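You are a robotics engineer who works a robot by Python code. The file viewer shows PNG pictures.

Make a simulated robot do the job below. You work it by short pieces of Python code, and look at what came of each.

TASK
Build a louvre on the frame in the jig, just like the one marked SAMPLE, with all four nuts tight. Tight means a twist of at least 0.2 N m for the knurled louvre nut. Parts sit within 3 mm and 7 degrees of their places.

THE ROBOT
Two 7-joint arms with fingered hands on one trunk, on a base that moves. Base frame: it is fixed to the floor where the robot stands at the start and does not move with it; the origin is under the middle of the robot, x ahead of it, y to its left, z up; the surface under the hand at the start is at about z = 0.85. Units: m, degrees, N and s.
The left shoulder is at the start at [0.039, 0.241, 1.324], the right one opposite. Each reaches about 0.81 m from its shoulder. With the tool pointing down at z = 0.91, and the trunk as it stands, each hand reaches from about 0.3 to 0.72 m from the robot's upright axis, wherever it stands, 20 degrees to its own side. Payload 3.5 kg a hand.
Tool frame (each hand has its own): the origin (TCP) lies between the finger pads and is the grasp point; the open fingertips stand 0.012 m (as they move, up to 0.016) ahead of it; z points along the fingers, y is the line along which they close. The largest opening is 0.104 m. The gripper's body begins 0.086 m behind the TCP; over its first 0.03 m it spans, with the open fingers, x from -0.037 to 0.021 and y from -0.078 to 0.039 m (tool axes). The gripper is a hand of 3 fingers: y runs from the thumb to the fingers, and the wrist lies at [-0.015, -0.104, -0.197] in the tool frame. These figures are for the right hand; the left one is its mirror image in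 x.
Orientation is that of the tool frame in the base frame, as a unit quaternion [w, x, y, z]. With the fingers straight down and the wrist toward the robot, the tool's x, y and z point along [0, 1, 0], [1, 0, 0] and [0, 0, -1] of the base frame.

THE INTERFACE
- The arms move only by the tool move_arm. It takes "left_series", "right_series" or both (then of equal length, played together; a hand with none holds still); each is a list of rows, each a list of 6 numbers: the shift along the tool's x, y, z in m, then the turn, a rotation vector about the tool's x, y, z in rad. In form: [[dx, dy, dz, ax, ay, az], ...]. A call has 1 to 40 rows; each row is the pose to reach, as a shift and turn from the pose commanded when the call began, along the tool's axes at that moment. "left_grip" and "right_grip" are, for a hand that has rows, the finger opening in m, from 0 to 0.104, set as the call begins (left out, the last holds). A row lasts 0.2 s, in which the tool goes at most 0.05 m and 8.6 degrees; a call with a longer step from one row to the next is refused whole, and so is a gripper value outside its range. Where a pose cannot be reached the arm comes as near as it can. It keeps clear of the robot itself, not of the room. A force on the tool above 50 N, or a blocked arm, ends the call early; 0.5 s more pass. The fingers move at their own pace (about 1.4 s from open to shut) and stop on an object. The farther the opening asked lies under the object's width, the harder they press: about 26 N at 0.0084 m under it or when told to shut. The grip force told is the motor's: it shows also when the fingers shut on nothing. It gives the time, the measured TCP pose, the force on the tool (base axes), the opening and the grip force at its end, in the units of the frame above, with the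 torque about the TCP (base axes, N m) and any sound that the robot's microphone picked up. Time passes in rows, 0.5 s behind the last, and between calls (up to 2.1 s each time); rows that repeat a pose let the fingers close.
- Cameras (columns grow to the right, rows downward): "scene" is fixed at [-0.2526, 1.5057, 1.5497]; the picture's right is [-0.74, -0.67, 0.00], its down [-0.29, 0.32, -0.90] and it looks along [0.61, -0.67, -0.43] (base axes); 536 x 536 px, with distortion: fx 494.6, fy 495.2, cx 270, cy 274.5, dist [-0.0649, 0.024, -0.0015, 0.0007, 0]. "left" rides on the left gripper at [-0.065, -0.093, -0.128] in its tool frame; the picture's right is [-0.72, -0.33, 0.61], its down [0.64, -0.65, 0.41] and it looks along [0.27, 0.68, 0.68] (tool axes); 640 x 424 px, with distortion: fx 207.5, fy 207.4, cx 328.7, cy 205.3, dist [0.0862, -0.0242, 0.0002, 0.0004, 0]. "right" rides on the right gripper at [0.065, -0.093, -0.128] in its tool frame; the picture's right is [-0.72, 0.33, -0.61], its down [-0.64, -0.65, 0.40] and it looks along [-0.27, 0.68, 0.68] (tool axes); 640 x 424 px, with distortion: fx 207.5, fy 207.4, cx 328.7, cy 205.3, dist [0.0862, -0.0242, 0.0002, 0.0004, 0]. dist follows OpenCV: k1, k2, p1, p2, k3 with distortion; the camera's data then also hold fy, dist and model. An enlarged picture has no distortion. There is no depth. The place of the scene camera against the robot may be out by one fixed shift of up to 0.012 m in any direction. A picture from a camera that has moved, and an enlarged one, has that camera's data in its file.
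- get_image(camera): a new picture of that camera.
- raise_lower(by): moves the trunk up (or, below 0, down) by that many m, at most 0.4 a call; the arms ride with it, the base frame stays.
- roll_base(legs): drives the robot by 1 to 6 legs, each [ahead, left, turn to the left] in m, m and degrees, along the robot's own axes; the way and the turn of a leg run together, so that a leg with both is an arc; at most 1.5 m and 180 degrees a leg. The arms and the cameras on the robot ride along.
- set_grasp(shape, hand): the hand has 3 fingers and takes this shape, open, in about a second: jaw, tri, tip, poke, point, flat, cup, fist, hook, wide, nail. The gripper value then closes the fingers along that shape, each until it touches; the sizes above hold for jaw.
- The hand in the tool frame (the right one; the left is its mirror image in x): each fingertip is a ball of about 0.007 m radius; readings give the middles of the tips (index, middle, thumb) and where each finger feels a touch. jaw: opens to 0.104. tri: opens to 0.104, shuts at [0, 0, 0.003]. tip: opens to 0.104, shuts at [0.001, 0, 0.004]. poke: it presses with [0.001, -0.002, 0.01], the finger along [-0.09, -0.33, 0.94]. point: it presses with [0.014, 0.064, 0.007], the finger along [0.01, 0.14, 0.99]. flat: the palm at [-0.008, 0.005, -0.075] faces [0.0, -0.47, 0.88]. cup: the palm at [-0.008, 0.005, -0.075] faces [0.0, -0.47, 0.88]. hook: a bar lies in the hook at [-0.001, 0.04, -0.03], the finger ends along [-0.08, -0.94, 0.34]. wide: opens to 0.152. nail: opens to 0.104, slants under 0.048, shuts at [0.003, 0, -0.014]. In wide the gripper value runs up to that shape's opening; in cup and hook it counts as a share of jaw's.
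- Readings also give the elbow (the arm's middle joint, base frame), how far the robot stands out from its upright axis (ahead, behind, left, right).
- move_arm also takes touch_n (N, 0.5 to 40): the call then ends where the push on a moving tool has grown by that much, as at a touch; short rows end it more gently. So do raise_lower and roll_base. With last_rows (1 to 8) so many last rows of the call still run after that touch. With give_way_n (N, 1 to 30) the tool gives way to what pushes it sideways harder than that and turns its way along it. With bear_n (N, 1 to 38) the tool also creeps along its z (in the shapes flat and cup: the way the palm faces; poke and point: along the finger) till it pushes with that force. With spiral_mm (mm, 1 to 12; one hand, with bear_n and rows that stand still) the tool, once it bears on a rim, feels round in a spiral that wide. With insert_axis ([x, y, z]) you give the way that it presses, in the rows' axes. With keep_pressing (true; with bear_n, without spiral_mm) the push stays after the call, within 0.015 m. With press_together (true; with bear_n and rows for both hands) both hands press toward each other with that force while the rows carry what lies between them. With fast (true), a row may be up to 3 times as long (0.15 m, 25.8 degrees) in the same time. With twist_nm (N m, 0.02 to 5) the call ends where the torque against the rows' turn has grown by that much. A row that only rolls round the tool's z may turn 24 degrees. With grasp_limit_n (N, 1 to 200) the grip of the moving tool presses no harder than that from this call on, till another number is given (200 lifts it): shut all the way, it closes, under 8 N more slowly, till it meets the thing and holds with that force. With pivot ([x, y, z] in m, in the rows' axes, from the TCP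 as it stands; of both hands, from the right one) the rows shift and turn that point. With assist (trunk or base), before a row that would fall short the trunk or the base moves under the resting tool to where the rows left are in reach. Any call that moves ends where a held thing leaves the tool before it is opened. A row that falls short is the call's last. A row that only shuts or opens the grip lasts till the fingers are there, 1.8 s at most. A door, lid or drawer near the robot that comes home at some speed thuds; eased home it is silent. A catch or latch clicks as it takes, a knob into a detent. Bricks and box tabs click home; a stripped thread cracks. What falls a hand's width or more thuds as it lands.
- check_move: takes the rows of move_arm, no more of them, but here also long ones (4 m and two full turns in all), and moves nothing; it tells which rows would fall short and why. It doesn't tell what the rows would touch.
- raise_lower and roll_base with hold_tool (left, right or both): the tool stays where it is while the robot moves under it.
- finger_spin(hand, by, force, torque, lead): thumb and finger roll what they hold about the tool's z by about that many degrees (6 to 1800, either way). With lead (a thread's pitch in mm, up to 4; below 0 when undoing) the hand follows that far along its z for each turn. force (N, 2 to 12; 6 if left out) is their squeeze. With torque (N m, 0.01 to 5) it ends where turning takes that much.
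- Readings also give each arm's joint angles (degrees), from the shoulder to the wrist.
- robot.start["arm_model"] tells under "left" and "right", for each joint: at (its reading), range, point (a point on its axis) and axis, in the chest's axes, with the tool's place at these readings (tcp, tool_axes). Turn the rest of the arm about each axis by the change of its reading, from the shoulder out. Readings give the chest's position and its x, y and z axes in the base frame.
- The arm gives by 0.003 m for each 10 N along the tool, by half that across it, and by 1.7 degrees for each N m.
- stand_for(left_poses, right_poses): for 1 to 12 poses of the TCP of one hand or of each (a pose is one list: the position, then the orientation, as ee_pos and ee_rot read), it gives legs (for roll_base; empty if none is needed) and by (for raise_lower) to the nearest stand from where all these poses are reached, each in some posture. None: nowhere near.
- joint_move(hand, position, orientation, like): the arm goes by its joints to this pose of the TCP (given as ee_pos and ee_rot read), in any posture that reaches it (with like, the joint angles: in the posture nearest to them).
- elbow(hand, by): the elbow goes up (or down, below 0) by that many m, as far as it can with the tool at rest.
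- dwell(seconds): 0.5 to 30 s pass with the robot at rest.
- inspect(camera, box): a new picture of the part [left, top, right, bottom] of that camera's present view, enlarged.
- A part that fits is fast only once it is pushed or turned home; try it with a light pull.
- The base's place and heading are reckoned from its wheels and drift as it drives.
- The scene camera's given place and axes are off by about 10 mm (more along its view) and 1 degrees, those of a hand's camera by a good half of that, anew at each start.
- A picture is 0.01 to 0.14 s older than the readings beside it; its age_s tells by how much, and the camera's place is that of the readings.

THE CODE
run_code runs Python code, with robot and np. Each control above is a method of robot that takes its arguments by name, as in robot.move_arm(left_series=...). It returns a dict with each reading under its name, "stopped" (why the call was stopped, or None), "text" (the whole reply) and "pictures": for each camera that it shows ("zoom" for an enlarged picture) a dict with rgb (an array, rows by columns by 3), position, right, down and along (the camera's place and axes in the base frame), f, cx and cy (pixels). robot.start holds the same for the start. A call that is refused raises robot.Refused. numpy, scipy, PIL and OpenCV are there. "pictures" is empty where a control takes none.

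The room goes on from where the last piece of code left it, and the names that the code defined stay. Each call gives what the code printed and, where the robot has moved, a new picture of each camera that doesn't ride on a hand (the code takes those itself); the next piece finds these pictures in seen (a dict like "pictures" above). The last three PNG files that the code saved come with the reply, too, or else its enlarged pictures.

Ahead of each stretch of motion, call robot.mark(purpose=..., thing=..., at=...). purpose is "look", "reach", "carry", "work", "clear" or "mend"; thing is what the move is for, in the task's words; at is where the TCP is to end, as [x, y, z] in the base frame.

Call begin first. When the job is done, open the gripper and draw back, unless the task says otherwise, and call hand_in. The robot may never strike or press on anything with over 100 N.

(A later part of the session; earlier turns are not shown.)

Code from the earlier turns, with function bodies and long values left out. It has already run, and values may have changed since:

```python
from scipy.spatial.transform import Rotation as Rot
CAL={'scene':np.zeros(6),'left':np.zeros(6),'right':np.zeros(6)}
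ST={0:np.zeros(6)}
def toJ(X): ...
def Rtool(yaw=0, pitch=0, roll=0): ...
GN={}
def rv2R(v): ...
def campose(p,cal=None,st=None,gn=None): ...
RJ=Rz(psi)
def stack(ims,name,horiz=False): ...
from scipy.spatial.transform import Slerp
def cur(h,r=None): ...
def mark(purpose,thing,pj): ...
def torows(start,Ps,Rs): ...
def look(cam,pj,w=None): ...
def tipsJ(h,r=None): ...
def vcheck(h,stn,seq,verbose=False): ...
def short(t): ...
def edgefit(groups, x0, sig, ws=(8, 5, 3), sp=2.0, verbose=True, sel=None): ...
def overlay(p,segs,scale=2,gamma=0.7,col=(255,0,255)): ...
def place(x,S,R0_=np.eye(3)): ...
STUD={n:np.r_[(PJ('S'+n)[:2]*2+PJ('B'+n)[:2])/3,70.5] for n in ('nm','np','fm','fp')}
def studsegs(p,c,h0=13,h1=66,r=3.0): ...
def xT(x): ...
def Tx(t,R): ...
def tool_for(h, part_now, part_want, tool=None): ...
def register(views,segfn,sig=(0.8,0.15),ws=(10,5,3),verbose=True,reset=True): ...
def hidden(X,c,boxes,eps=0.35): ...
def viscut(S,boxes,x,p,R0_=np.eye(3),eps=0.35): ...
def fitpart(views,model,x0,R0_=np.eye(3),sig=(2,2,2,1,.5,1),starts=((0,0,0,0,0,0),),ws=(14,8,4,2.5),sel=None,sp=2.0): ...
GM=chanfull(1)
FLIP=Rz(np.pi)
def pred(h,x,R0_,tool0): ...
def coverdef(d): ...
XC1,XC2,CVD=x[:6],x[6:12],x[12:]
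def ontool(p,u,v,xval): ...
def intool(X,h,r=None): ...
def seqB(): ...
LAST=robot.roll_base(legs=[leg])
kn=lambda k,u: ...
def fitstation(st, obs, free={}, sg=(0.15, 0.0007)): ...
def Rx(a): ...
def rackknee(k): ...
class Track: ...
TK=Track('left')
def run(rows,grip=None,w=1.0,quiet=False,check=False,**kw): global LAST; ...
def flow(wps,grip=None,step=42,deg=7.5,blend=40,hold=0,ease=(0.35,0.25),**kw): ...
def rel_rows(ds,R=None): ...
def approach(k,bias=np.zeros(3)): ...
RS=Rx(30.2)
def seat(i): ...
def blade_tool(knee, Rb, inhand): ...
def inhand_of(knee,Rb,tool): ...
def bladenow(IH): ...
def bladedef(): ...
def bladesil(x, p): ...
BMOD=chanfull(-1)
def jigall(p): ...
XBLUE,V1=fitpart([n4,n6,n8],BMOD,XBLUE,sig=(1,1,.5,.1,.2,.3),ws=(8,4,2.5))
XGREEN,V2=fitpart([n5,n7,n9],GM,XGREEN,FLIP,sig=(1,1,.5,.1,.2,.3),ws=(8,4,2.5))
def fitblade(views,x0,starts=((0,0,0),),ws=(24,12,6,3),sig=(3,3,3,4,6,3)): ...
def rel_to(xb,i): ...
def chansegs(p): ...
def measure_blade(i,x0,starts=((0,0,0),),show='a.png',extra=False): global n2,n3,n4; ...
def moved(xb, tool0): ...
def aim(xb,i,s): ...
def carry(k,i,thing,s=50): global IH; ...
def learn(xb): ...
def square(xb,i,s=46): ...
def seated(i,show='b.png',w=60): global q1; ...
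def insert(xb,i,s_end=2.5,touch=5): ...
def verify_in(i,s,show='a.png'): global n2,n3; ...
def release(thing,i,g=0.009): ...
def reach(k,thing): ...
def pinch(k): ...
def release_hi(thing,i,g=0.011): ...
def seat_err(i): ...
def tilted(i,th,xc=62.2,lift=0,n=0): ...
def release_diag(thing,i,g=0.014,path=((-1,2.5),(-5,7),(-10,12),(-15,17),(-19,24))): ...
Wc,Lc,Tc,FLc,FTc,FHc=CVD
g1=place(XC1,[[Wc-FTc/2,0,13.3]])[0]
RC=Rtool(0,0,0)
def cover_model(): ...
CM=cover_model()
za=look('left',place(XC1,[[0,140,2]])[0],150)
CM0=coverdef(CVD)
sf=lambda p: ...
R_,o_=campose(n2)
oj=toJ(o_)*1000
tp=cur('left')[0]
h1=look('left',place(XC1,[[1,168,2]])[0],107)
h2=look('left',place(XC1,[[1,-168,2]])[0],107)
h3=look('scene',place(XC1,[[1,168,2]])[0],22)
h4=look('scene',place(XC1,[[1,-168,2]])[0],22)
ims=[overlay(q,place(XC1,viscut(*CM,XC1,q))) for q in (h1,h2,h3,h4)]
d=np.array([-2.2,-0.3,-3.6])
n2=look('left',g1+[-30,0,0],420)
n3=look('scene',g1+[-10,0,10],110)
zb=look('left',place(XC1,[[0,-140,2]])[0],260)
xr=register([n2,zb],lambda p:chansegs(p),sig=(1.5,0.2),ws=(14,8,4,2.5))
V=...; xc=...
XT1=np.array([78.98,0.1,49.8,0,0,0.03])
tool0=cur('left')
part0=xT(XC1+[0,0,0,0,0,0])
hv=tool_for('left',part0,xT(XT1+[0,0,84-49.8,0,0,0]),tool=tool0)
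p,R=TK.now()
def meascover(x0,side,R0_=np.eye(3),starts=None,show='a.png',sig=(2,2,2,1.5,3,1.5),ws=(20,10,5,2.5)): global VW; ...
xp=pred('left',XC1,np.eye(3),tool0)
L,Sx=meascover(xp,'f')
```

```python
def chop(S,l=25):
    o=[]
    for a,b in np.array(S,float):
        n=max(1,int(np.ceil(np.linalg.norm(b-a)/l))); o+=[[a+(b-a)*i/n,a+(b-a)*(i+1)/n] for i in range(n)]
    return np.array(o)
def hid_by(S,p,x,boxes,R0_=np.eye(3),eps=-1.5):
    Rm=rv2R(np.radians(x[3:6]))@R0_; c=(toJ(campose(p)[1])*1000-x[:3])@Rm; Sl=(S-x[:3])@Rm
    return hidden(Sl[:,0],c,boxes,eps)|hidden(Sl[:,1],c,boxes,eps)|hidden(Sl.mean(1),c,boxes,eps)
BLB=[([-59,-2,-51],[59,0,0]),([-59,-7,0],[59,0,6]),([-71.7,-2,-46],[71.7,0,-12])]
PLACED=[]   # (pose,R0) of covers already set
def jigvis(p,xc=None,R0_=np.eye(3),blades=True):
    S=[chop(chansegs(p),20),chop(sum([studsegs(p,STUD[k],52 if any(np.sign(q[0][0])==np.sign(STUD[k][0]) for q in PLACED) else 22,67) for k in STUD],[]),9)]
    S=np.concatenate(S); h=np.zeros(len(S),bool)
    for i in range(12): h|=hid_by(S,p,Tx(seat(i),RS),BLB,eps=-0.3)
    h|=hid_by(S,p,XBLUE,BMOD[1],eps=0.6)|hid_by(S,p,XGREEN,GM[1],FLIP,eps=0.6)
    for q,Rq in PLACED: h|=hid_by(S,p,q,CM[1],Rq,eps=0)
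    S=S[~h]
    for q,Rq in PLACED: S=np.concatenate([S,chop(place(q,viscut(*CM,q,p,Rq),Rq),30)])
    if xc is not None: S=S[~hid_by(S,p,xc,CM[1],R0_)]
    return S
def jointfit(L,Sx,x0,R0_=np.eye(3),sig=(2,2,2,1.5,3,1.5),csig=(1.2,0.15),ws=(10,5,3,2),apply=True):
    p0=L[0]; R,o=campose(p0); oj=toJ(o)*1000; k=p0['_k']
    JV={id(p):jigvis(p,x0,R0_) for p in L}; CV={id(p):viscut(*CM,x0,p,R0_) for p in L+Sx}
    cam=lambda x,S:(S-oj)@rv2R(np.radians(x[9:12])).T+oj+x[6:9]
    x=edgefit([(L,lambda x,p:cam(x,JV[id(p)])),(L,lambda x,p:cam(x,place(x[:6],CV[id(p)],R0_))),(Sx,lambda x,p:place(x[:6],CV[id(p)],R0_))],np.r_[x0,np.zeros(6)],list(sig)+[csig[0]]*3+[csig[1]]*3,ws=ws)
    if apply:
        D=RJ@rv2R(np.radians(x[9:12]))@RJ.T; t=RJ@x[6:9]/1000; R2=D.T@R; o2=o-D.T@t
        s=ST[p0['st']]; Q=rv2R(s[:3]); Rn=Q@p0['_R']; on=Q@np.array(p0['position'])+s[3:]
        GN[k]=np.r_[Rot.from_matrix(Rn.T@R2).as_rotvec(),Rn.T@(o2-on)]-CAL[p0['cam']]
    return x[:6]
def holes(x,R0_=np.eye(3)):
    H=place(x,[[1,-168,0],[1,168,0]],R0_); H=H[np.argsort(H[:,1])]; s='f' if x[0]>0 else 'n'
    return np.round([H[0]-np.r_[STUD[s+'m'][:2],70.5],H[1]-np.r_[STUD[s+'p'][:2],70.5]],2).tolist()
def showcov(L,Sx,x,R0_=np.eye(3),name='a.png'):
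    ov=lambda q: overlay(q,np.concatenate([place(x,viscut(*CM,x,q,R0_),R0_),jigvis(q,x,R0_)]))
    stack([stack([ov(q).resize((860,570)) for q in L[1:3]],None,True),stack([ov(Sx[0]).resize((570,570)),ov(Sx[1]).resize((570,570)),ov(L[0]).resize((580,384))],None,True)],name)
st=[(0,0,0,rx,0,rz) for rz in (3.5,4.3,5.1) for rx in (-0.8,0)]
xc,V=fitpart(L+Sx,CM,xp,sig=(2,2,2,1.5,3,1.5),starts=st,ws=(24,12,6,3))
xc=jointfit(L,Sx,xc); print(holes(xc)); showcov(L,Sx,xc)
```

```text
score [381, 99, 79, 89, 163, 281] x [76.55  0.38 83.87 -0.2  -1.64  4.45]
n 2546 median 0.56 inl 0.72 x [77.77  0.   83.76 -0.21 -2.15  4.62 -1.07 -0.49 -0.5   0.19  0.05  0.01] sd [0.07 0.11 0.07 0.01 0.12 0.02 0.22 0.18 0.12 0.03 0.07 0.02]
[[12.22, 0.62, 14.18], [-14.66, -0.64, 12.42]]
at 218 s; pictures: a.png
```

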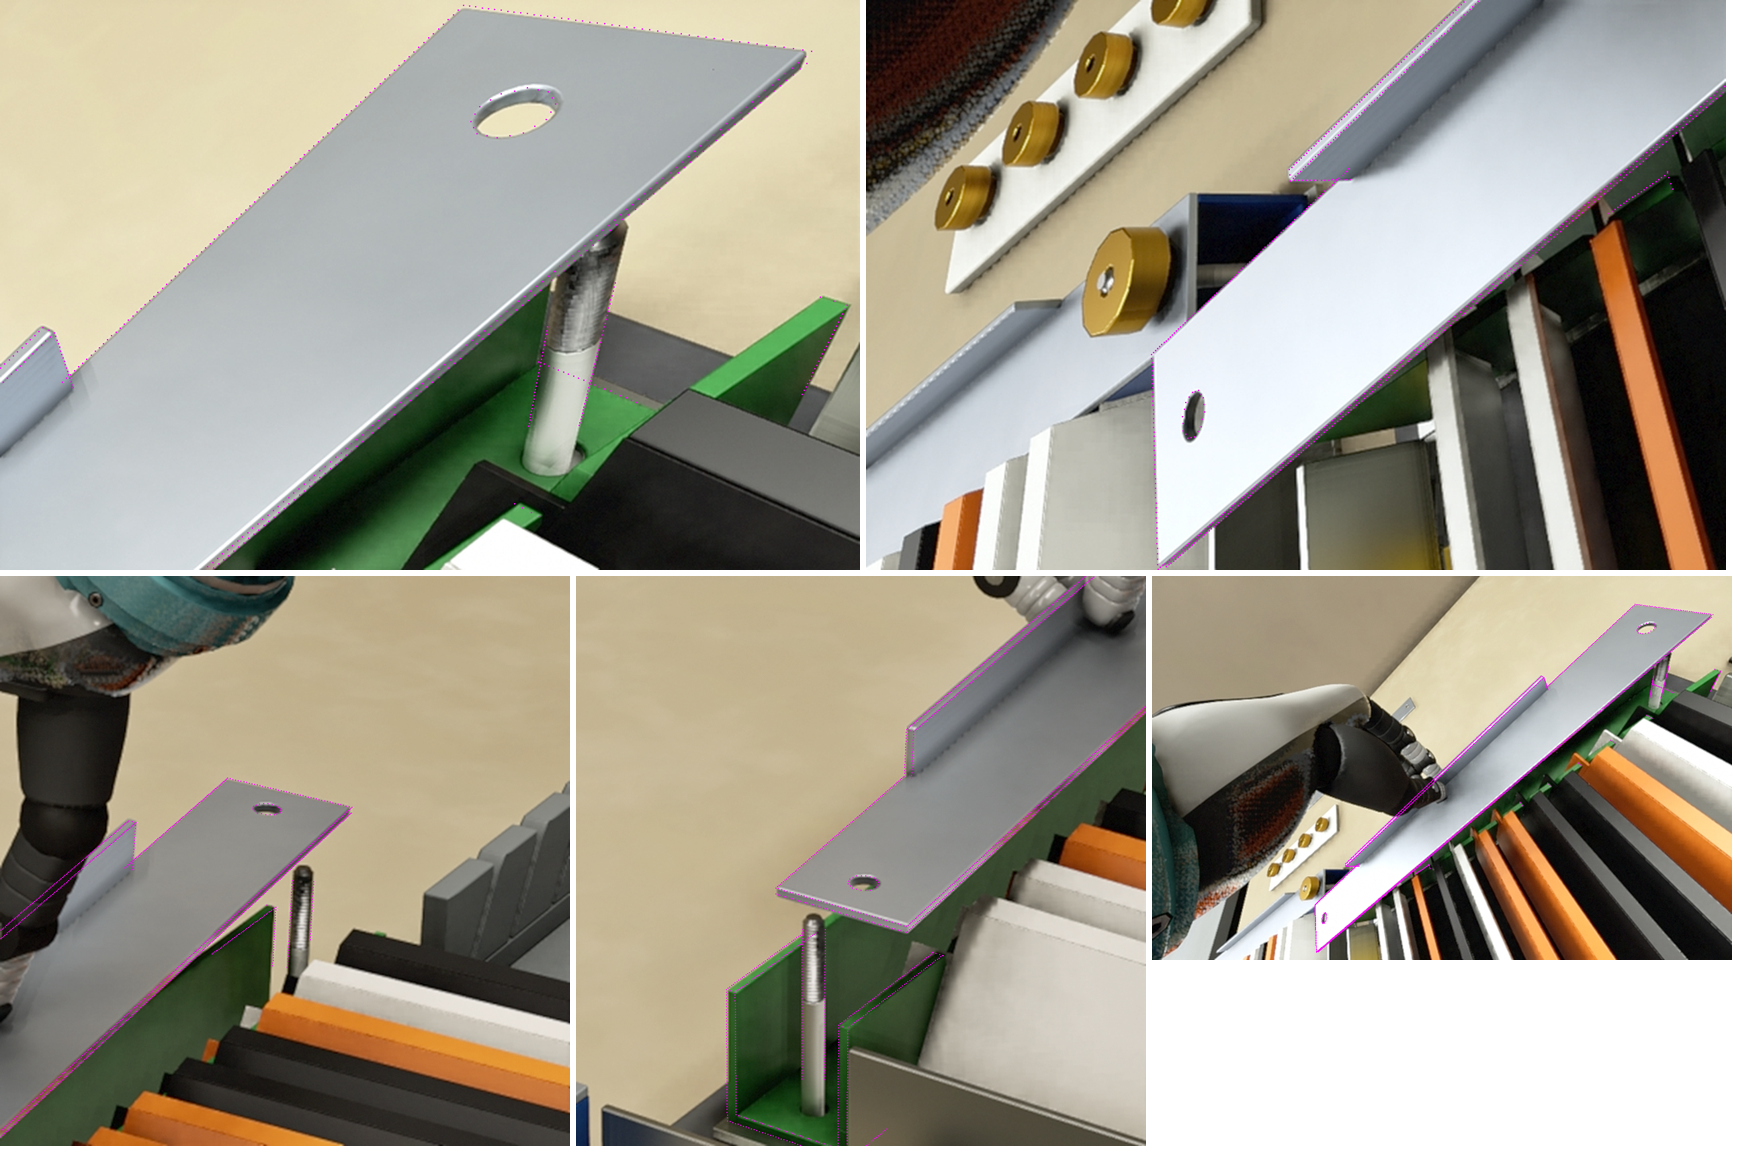

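```python
def coverto(xc,xt,R0_=np.eye(3),n=3,touch=4,comp=1.0):
    tool0=cur('left'); p,R=TK.now(); e=TK.err()
    tg=tool_for('left',xT(xc+np.r_[0,0,0,0,0,0]),xT(xt),tool=(p,R))
    sl=Slerp([0,1],Rot.from_matrix([R,tg[1]])); ks=np.arange(1,n+1)/n; kr=np.minimum(1,ks*n/max(1,n-1))
    Ps=[p+(tg[0]-p)*[a,a,b] for a,b in zip(kr,ks)]
    run(torows((p,R),Ps,[sl(a).as_matrix() for a in kr]),touch_n=touch,check=True)
    return pred('left',xc,np.eye(3),tool0)
def remeas(xp,R0_=np.eye(3),name='a.png'):
    global L,Sx
    L,Sx=meascover(xp,None,R0_); x=jointfit(L,Sx,xp,R0_,sig=(1.5,1.5,1.5,0.7,1.5,0.7),ws=(12,6,3,2)); print('pred',holes(xp,R0_),'meas',holes(x,R0_)); showcov(L,Sx,x,R0_,name); return x
xp=coverto(xc,XT1+[0,0,74.5-49.8,0,0,0],n=4); xc=remeas(xp)
```

```text
t 218.8 J [96.6 -0.5 88.1] err [ 0.1  0.2 -0.2 -0.  -0.4  0. ] F [ 0.5 -0.3 -1. ] w 0.0002 g 18.2 touch 3 []
n 2564 median 0.61 inl 0.72 x [80.62  0.06 74.12  0.21 -0.46 -0.02 -0.42  0.51  0.68  0.19  0.38  0.15] sd [0.06 0.09 0.06 0.01 0.12 0.02 0.26 0.17 0.11 0.03 0.09 0.02]
pred [[1.19, 1.74, 3.01], [0.93, 1.58, 3.57]] meas [[1.5, 0.05, 3.02], [1.77, -0.12, 4.23]]
at 219 s; pictures: scene, a.png
```

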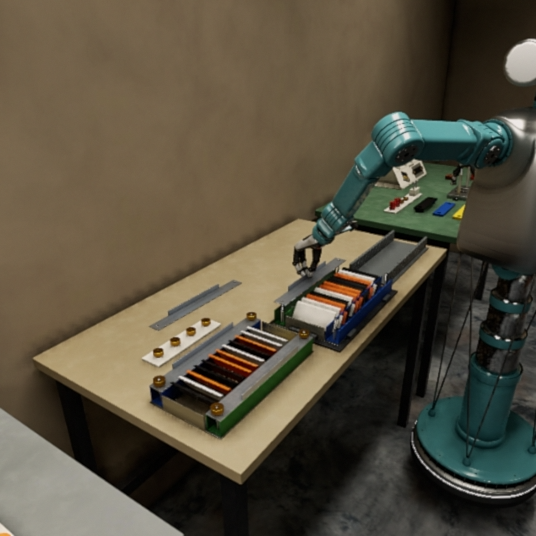

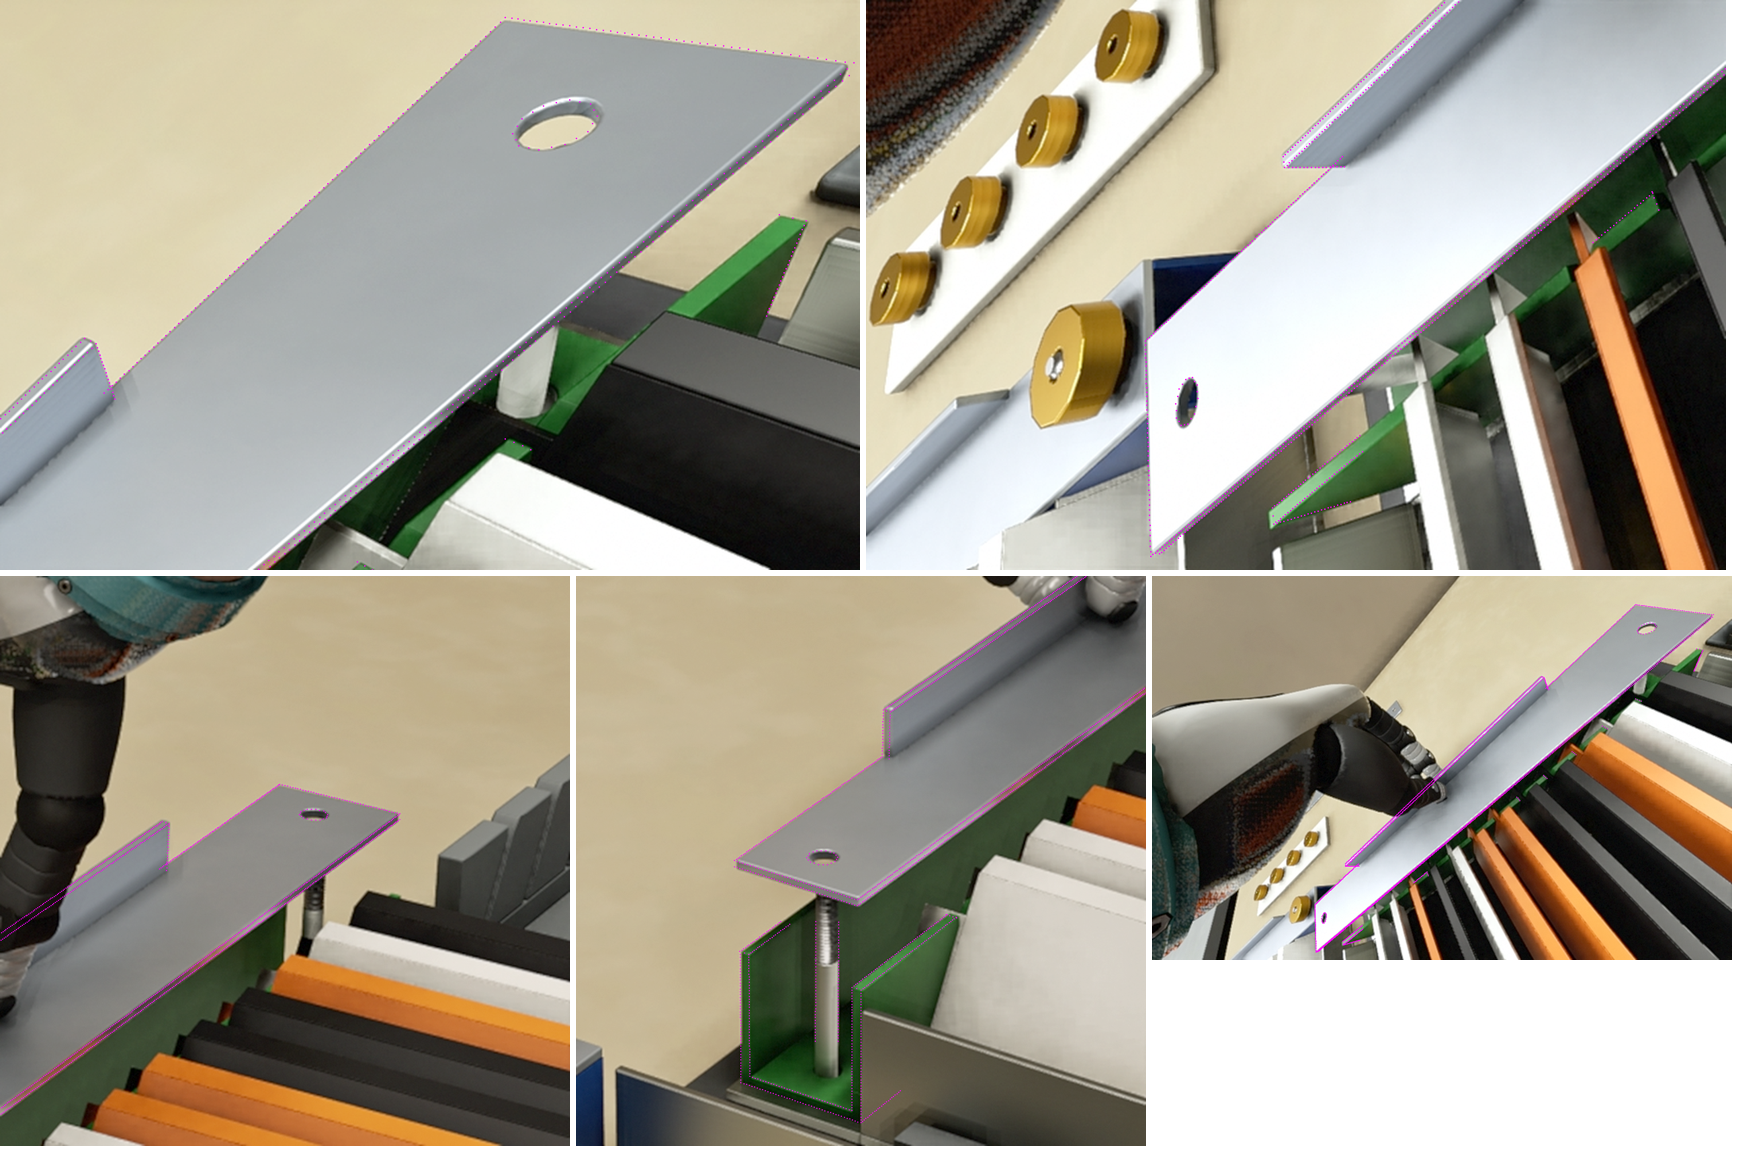

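```python
tool0=cur('left')
run(rel_rows([[-1.6,-0.5,-1.2],[-1.6,-0.5,-3.5],[-1.6,-0.5,-6],[-1.6,-0.5,-8.5]]),touch_n=3)
xp=pred('left',xc,np.eye(3),tool0); xc2=remeas(xp)
```

```text
t 219.9 J [95.1 -1.3 79.1] err [ 0.2 -0.  -0.6 -0.2  0.1 -0. ] F [-0.6  0.6 -1.6] w 0.0002 g 17.8 touch 3 []
n 2405 median 0.54 inl 0.71 x [77.78  0.54 65.75  0.81 -0.06 -0.06 -0.76  1.14  0.94 -0.36  0.02 -0.02] sd [0.06 0.1  0.06 0.01 0.12 0.02 0.29 0.18 0.13 0.04 0.1  0.02]
pred [[-0.29, -0.76, -5.08], [0.41, -0.93, -5.4]] meas [[-1.47, 0.54, -7.12], [-0.95, 0.35, -2.37]]
at 220 s; pictures: scene, a.png
```

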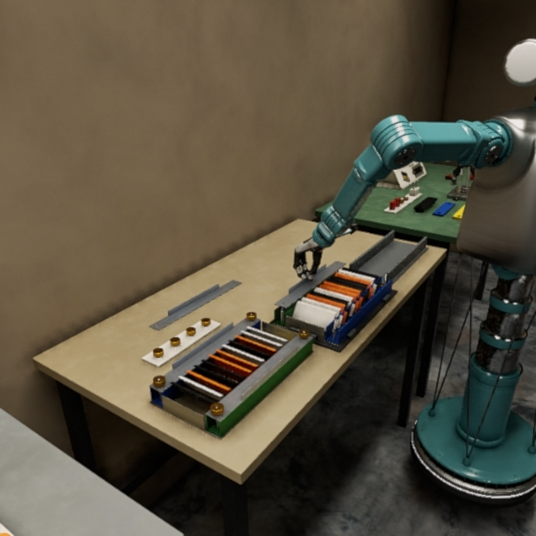

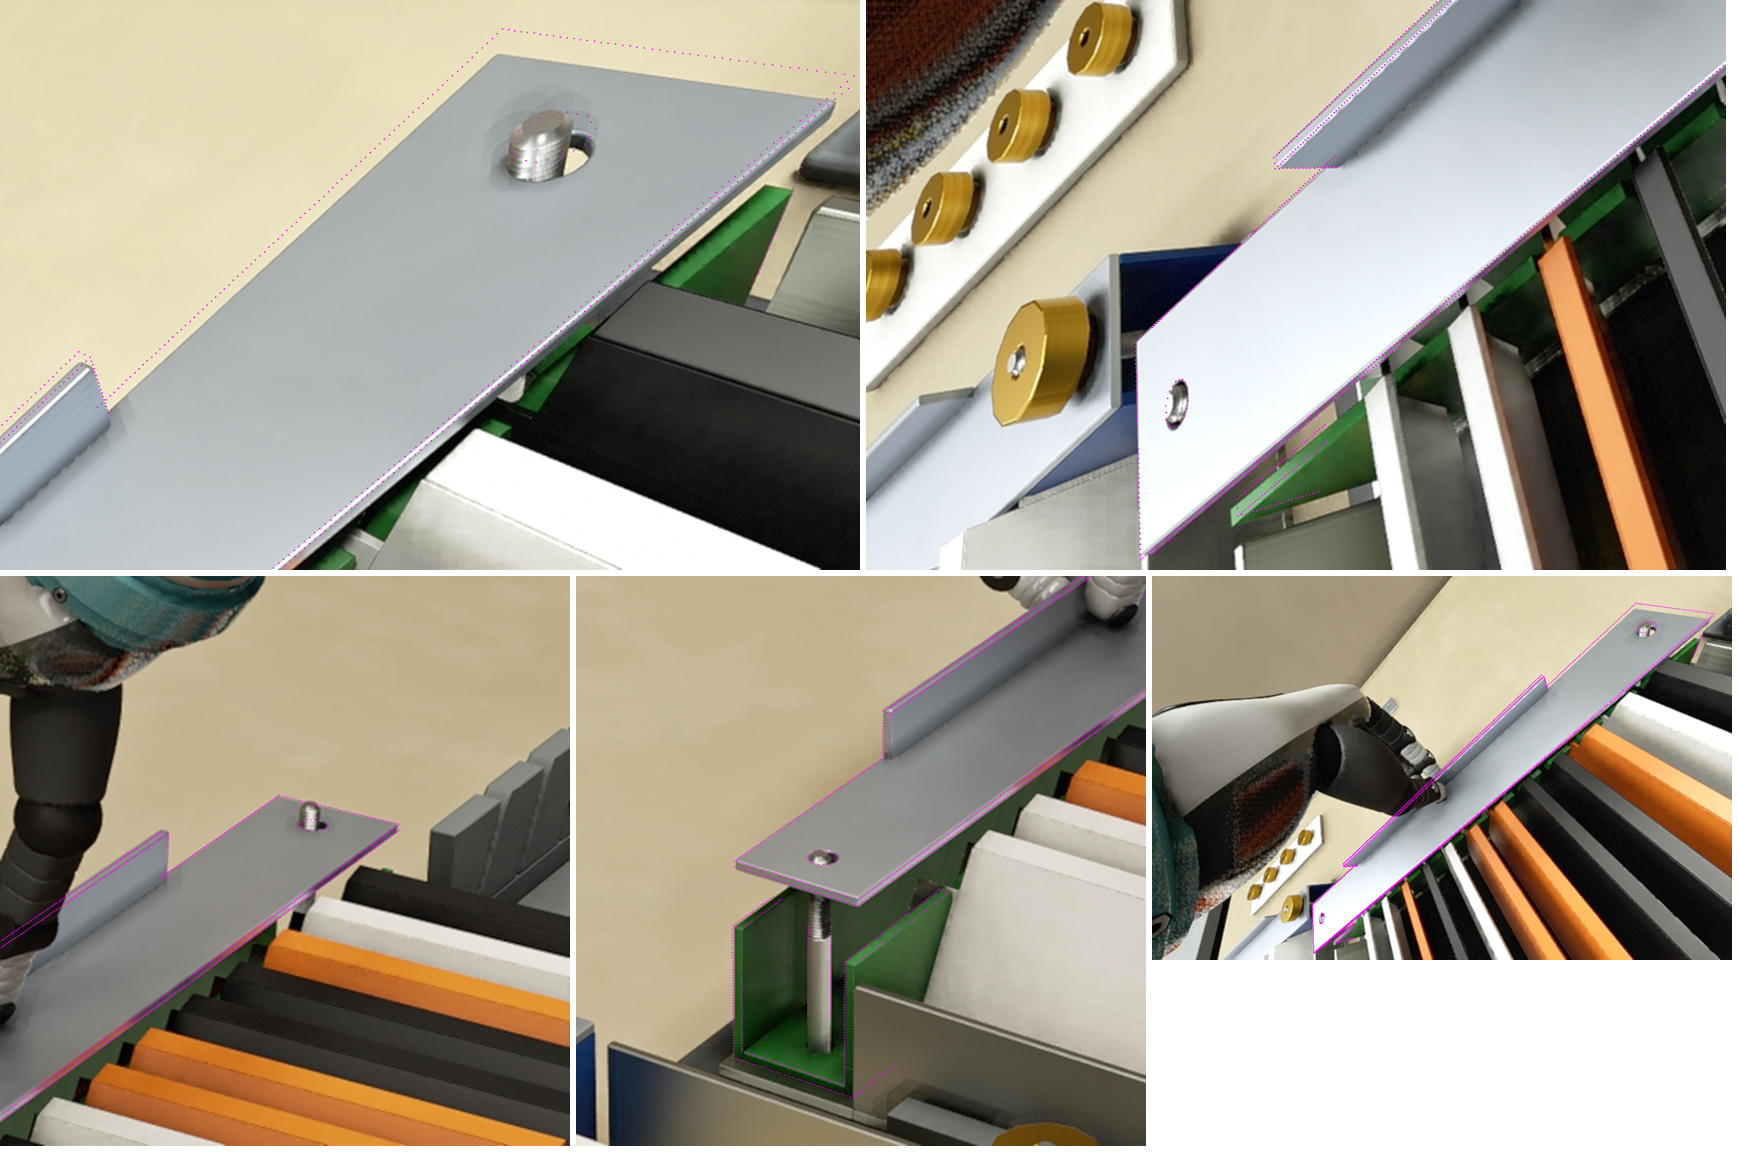

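```python
tool0=cur('left')
run(rel_rows([[1.0,0.2,-1.5],[1.0,0.2,-5.5],[1.0,0.2,-10],[1.0,0.2,-14],[1.0,0.2,-17.5]]),touch_n=4)
xp=pred('left',xc2,np.eye(3),tool0); xp[3]=0; xc3=remeas(xp)
```

```text
STOP/RESET stopped in row 5 (left hand): the force on the tool changed by as much as was asked; the commanded pose now lies on the row's line, as far along as the tool got
t 221.6 J [96.2 -0.5 66.6] err [0. 0. 0. 0. 0. 0.] F [-0.3 -0.2 -0.1] w 0.0002 g 18.0 touch 3 []
n 2136 median 0.57 inl 0.68 x [79.49 -0.23 51.52 -0.07  0.41 -0.07 -0.92  0.08 -0.7   0.26  0.    0.17] sd [0.08 0.14 0.09 0.01 0.13 0.02 0.29 0.24 0.21 0.03 0.12 0.02]
pred [[-0.43, 1.26, -17.25], [0.09, 1.1, -17.25]] meas [[0.24, -0.25, -18.78], [0.76, -0.41, -19.19]]
at 222 s; pictures: scene, a.png
```

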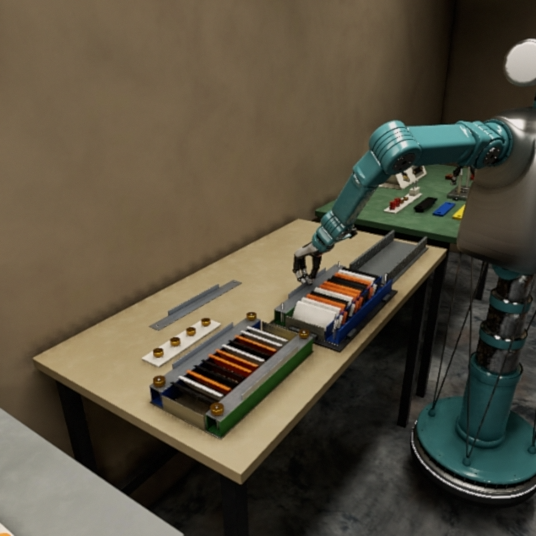

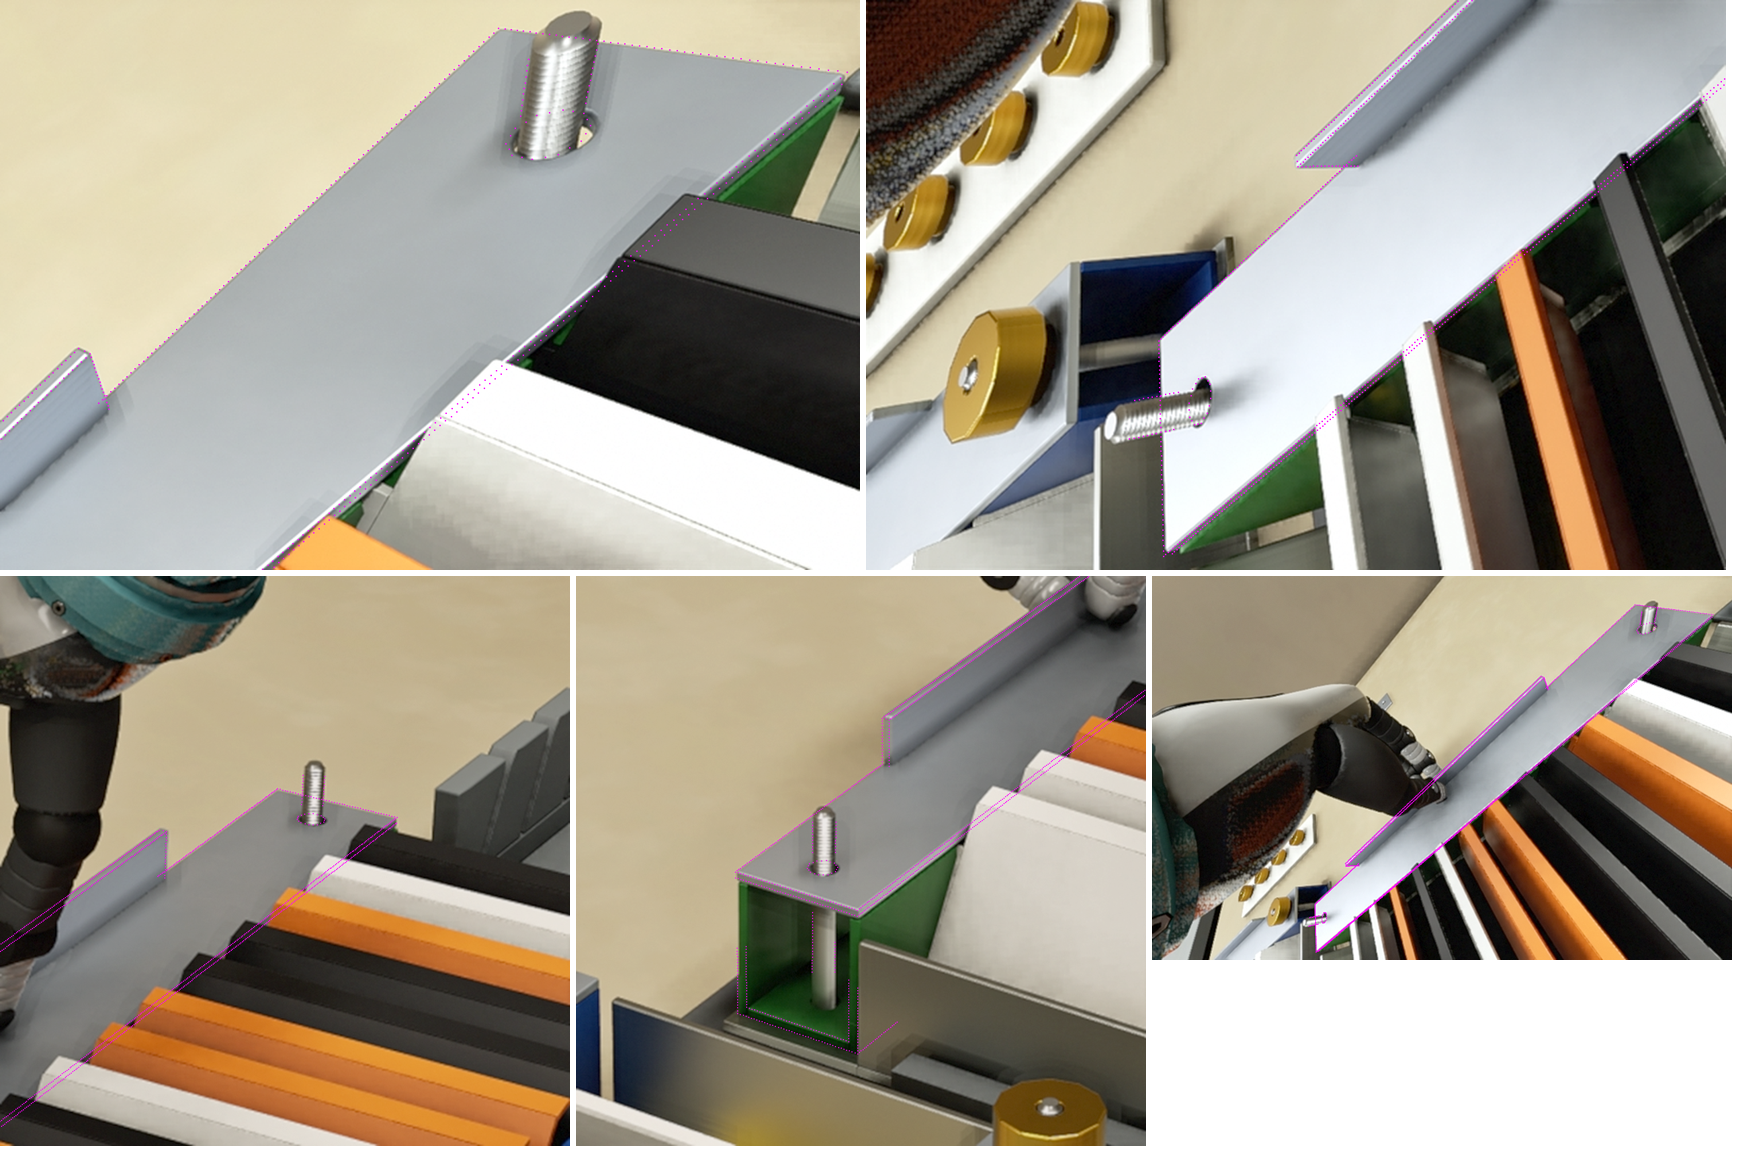

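```python
import time
g2=place(XC2,[[Wc-FTc/2,0,14]])[0]; print(g2)
def seqcov(y0,y1):
    m=(y0+y1)/2
    return [(g2+[0,0,80],Rtool(y0)),(g2,Rtool(y0)),(g2+[0,0,110],Rtool(y0)),(np.array([260,140,140.]),Rtool((3*y0+y1)/4)),(np.array([140,90,140.]),Rtool(m)),(np.array([20,40,140.]),Rtool((y0+3*y1)/4)),(np.array([-97,0,110.]),Rtool(y1)),(np.array([-97,0,63.]),Rtool(y1))]
t0=time.time()
for stn in [(-340,100,-30),(-340,170,-45),(-340,235,-56),(-380,170,-45),(-400,235,-56),(-340,100,-45),(-340,30,-30),(-380,100,-30),(-340,100,-15)]:
    print(stn,[short(vcheck('left',stn,seqcov(*y))) for y in ((-6,-184),)],round(time.time()-t0,1))
```

```text
[377.3055 194.73    13.9868]
(-340, 100, -30) ['ok'] 0.2
(-340, 170, -45) ['ok'] 0.5
(-340, 235, -56) ['ok'] 0.7
(-380, 170, -45) ['ok'] 0.9
(-400, 235, -56) ['ok'] 1.1
(-340, 100, -45) ['ok'] 1.3
(-340, 30, -30) ['ok'] 1.5
(-380, 100, -30) ['ok'] 1.7
(-340, 100, -15) ['7,8: 7 at it053'] 2.3
at 222 s; pictures: scene
```

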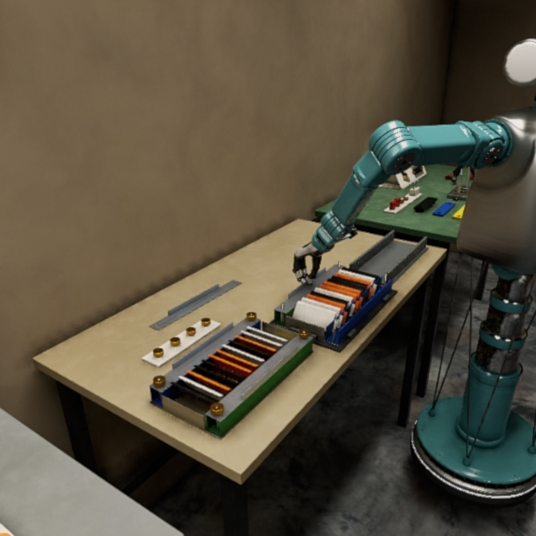

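```python
NUT=[np.array([250.7,v,16.]) for v in (290.5,350.5,410.5,470)]
def yawscan(stn,pt,ys=range(60,-241,-30)):
    o=[]
    for y in ys:
        seq=[(np.array([250,300,120.]),Rtool(-30)),(pt*[1,1,0]+[0,0,110],Rtool((y-30)/2)),(pt*[1,1,0]+[0,0,100],Rtool(y)),(pt,Rtool(y))]
        t=vcheck('left',stn,seq); r_=short(t)
        if r_=='ok' or not any(k in r_.split(':')[0].split(',') for k in ('3','4')): o.append(y)
    return o
t0=time.time()
for stn in [(-340,30,-30),(-380,100,-30),(-380,30,-35),(-400,100,-45),(-380,170,-45),(-420,30,-30)]:
    print(stn,'cover',short(vcheck('left',stn,seqcov(-6,-184))))
    for k in STUD: print('  ',k,yawscan(stn,np.r_[STUD[k][:2],62]))
    print('   nut3',yawscan(stn,NUT[3]),round(time.time()-t0))
```

```text
(-340, 30, -30) cover ok
   nm [30, 0, -30, -60, -90, -120, -150, -180]
   np [-180]
   fm [60, 30, 0, -30, -60, -90, -120, -150, -180]
   fp [60, 30, 0, -30, -60, -90, -120, -150, -180]
   nut3 [60, 30, 0, -30] 22
(-380, 100, -30) cover ok
   nm [30, 0, -30, -60, -90, -120, -150, -180]
   np [-150, -180]
   fm [30, 0, -30, -60, -90, -120]
   fp [60, 30, 0, -30, -60, -90, -120, -150, -180]
   nut3 [60, 30, 0, -30, -60] 42
(-380, 30, -35) cover ok
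   nm [30, 0, -30, -60, -90, -120, -150, -180]
   np [-150, -180]
   fm [60, 30, 0, -30, -60, -90, -120, -150]
   fp [60, 30, 0, -30, -60, -90, -120, -150, -180]
   nut3 [60, 30, 0, -30] 62
(-400, 100, -45) cover ok
   nm [30, 0, -30, -60, -90, -120, -150, -180]
   np [-180]
   fm [60, 30, 0, -30, -60, -90, -120, -150]
   fp [60, 30, 0, -30, -60, -90, -120, -150, -180]
   nut3 [60, 30, 0, -30, -60] 83
(-380, 170, -45) cover ok
   nm [30, 0, -30, -60, -90, -120, -150, -180]
   np [-180]
   fm [30, 0, -30, -60, -90, -120]
   fp [60, 30, 0, -30, -60, -90, -120, -150, -180]
   nut3 [60, 30, 0, -30, -60, -90, -210, -240] 104
(-420, 30, -30) cover 2:is stret037
   nm [60, 30, 0, -30, -60, -90, -120, -150, -180]
   np [-90, -120, -150, -180]
   fm [30, 0, -30, -60, -90, -120]
   fp [60, 30, 0, -30, -60, -90, -120, -150, -180]
   nut3 [60, 30, 0] 127
at 222 s; pictures: scene
```

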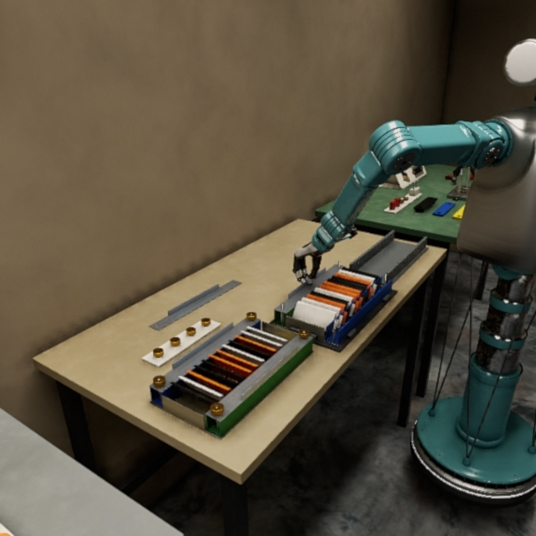

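```python
t0=time.time()
def okpose(stn,pt,y): return len(yawscan(stn,pt,[y]))>0
for stn in [(-420,100,-30),(-400,60,-28),(-440,140,-30),(-420,140,-25),(-450,200,-35),(-380,100,-30,0.06),(-360,60,-30,0.06),(-400,140,-28,0.04),(-360,100,-25,0.08)]:
    print(stn,'cover',short(vcheck('left',stn,seqcov(-6,-184))),'np',yawscan(stn,np.r_[STUD['np'][:2],62],(-30,-60,-90,-120,-150,-180)),'fm',yawscan(stn,np.r_[STUD['fm'][:2],62],(0,-45,-90)),'nut3',yawscan(stn,NUT[3],(0,-30)),round(time.time()-t0))
```

```text
(-420, 100, -30) cover 2,3:is stret046 np [-120, -150, -180] fm [0, -45, -90] nut3 [0, -30] 4
(-400, 60, -28) cover 2:is stret009 np [-120, -150, -180] fm [0, -45, -90] nut3 [0, -30] 8
(-440, 140, -30) cover 1,2,3:is stret019 np [-60, -90, -120, -150, -180] fm [0, -45] nut3 [0, -30] 12
(-420, 140, -25) cover 1,2,3:is stret019 np [-30, -60, -90, -120, -150, -180] fm [-45] nut3 [0, -30] 16
(-450, 200, -35) cover 1,2,3:is stret025 np [-30, -60, -90, -120, -150, -180] fm [-45] nut3 [0, -30] 19
(-380, 100, -30, 0.06) cover 2:is stret027 np [-30, -60, -90, -120, -150, -180] fm [0, -45, -90] nut3 [0, -30] 22
(-360, 60, -30, 0.06) cover ok np [-30, -60, -90, -120, -150, -180] fm [0, -45, -90] nut3 [-30] 25
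(-400, 140, -28, 0.04) cover 2,3:is stret071 np [-30, -60, -90, -120, -150, -180] fm [-45, -90] nut3 [0, -30] 28
(-360, 100, -25, 0.08) cover 2,3:is stret045 np [-30, -60, -90, -120, -150, -180] fm [0, -45, -90] nut3 [0, -30] 30
at 222 s; pictures: scene
```

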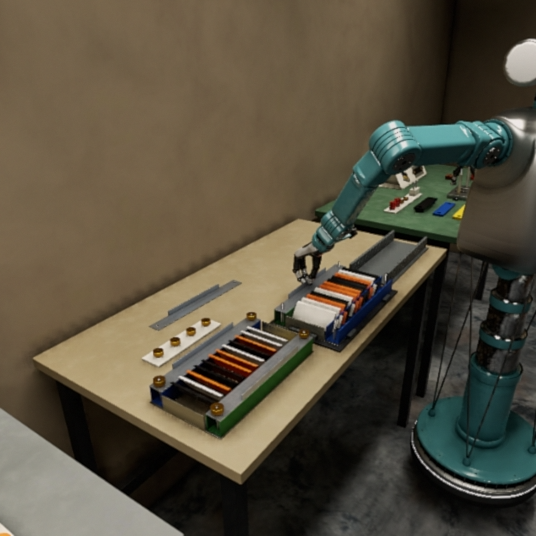

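```python
p,R=TK.now(); mark('clear','cover',p+[8,0,62])
flow([(p+[0.5,0,18],R,10),(p+[8,0,62],R)],0.02,step=30,ease=(0.05,0.3))
xp=xc3.copy(); xp[2]=50.2; xc4=remeas(xp)
```

```text
t 223.1 J [102.9  -1.  127.8] err [-0.3 -0.1 -0.2 -0.   0.   0. ] F [0.2 0.3 0.7] w 0.018 g 0.0 touch 0 []
n 2301 median 0.58 inl 0.67 x [79.81 -0.56 51.23 -0.08 -0.37  0.05 -0.9   0.35 -1.36  0.19  0.05  0.01] sd [0.08 0.14 0.08 0.01 0.14 0.02 0.39 0.33 0.18 0.05 0.11 0.02]
pred [[0.24, -0.25, -20.1], [0.76, -0.41, -20.51]] meas [[0.9, -0.57, -19.02], [0.76, -0.73, -19.51]]
at 223 s; pictures: scene, a.png
```

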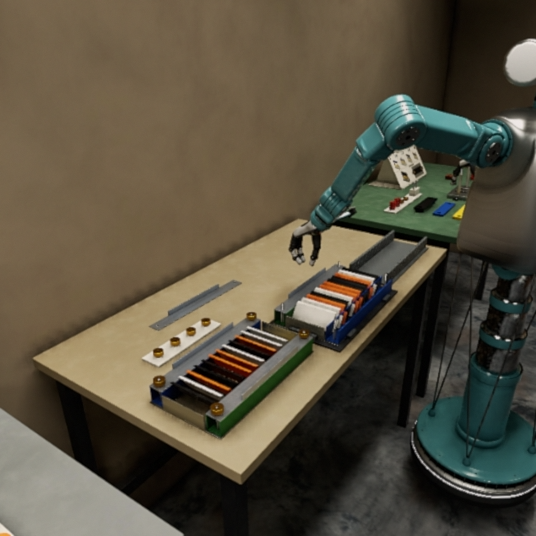

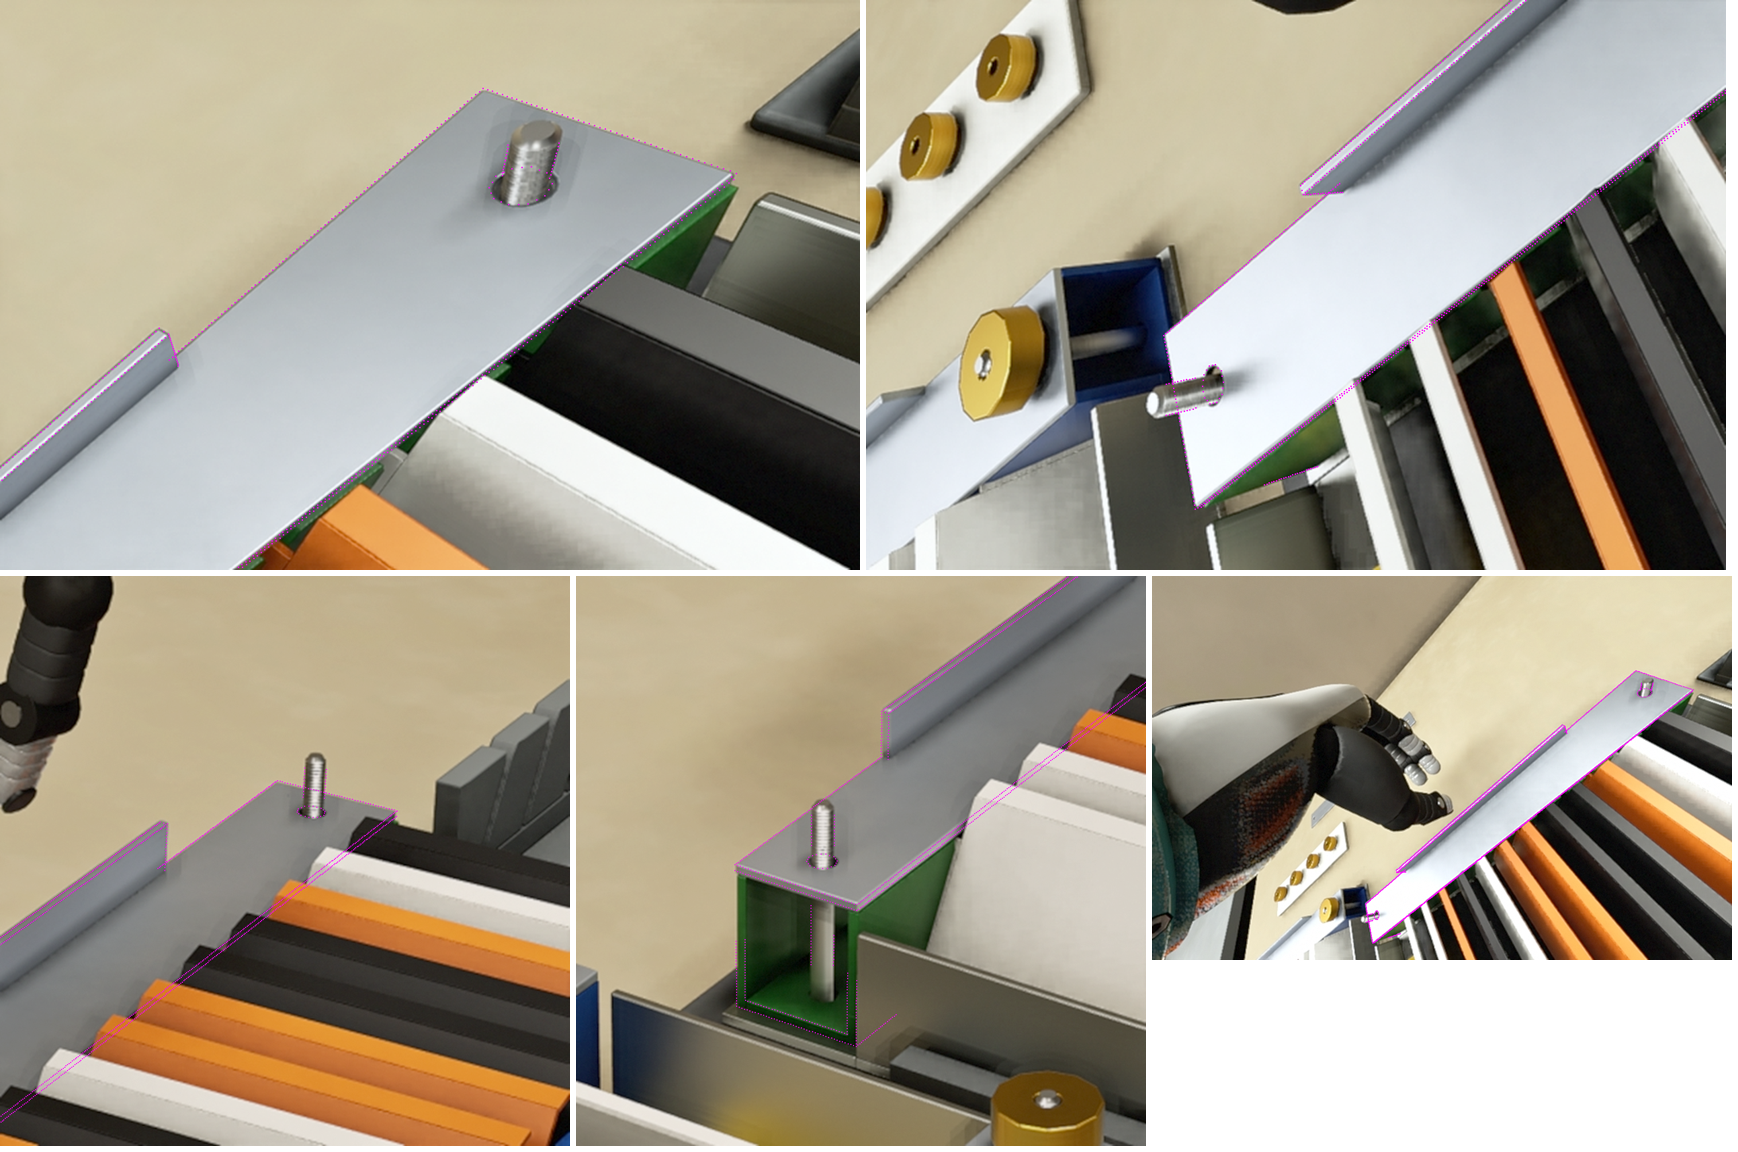

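```python
qs=[look('scene',[80,182,48],16),look('scene',[-37,600,38],22),look('left',[66,-178,48],107),look('left',[62,170,48],107)]
E=np.zeros((0,2,3))
stack([stack([overlay(qs[0],E).resize((700,700)),overlay(qs[1],E).resize((700,700))],None,True),stack([overlay(qs[2],E).resize((800,530)),overlay(qs[3],E).resize((800,530))],None,True)],'a.png')
print(GM[1])
```

```text
[([np.float64(-18.886267898281872), np.float64(-181.65178130549708), 0], [np.float64(18.886267898281872), np.float64(181.65178130549708), 2.8]), ([np.float64(-18.886267898281872), np.float64(-181.65178130549708), 0], [np.float64(-16.071815555267506), np.float64(181.65178130549708), np.float64(39.79507180126829)]), ([np.float64(16.071815555267506), np.float64(-181.65178130549708), 0], [np.float64(18.886267898281872), np.float64(181.65178130549708), np.float64(39.79507180126829)])]
at 223 s; pictures: a.png
```

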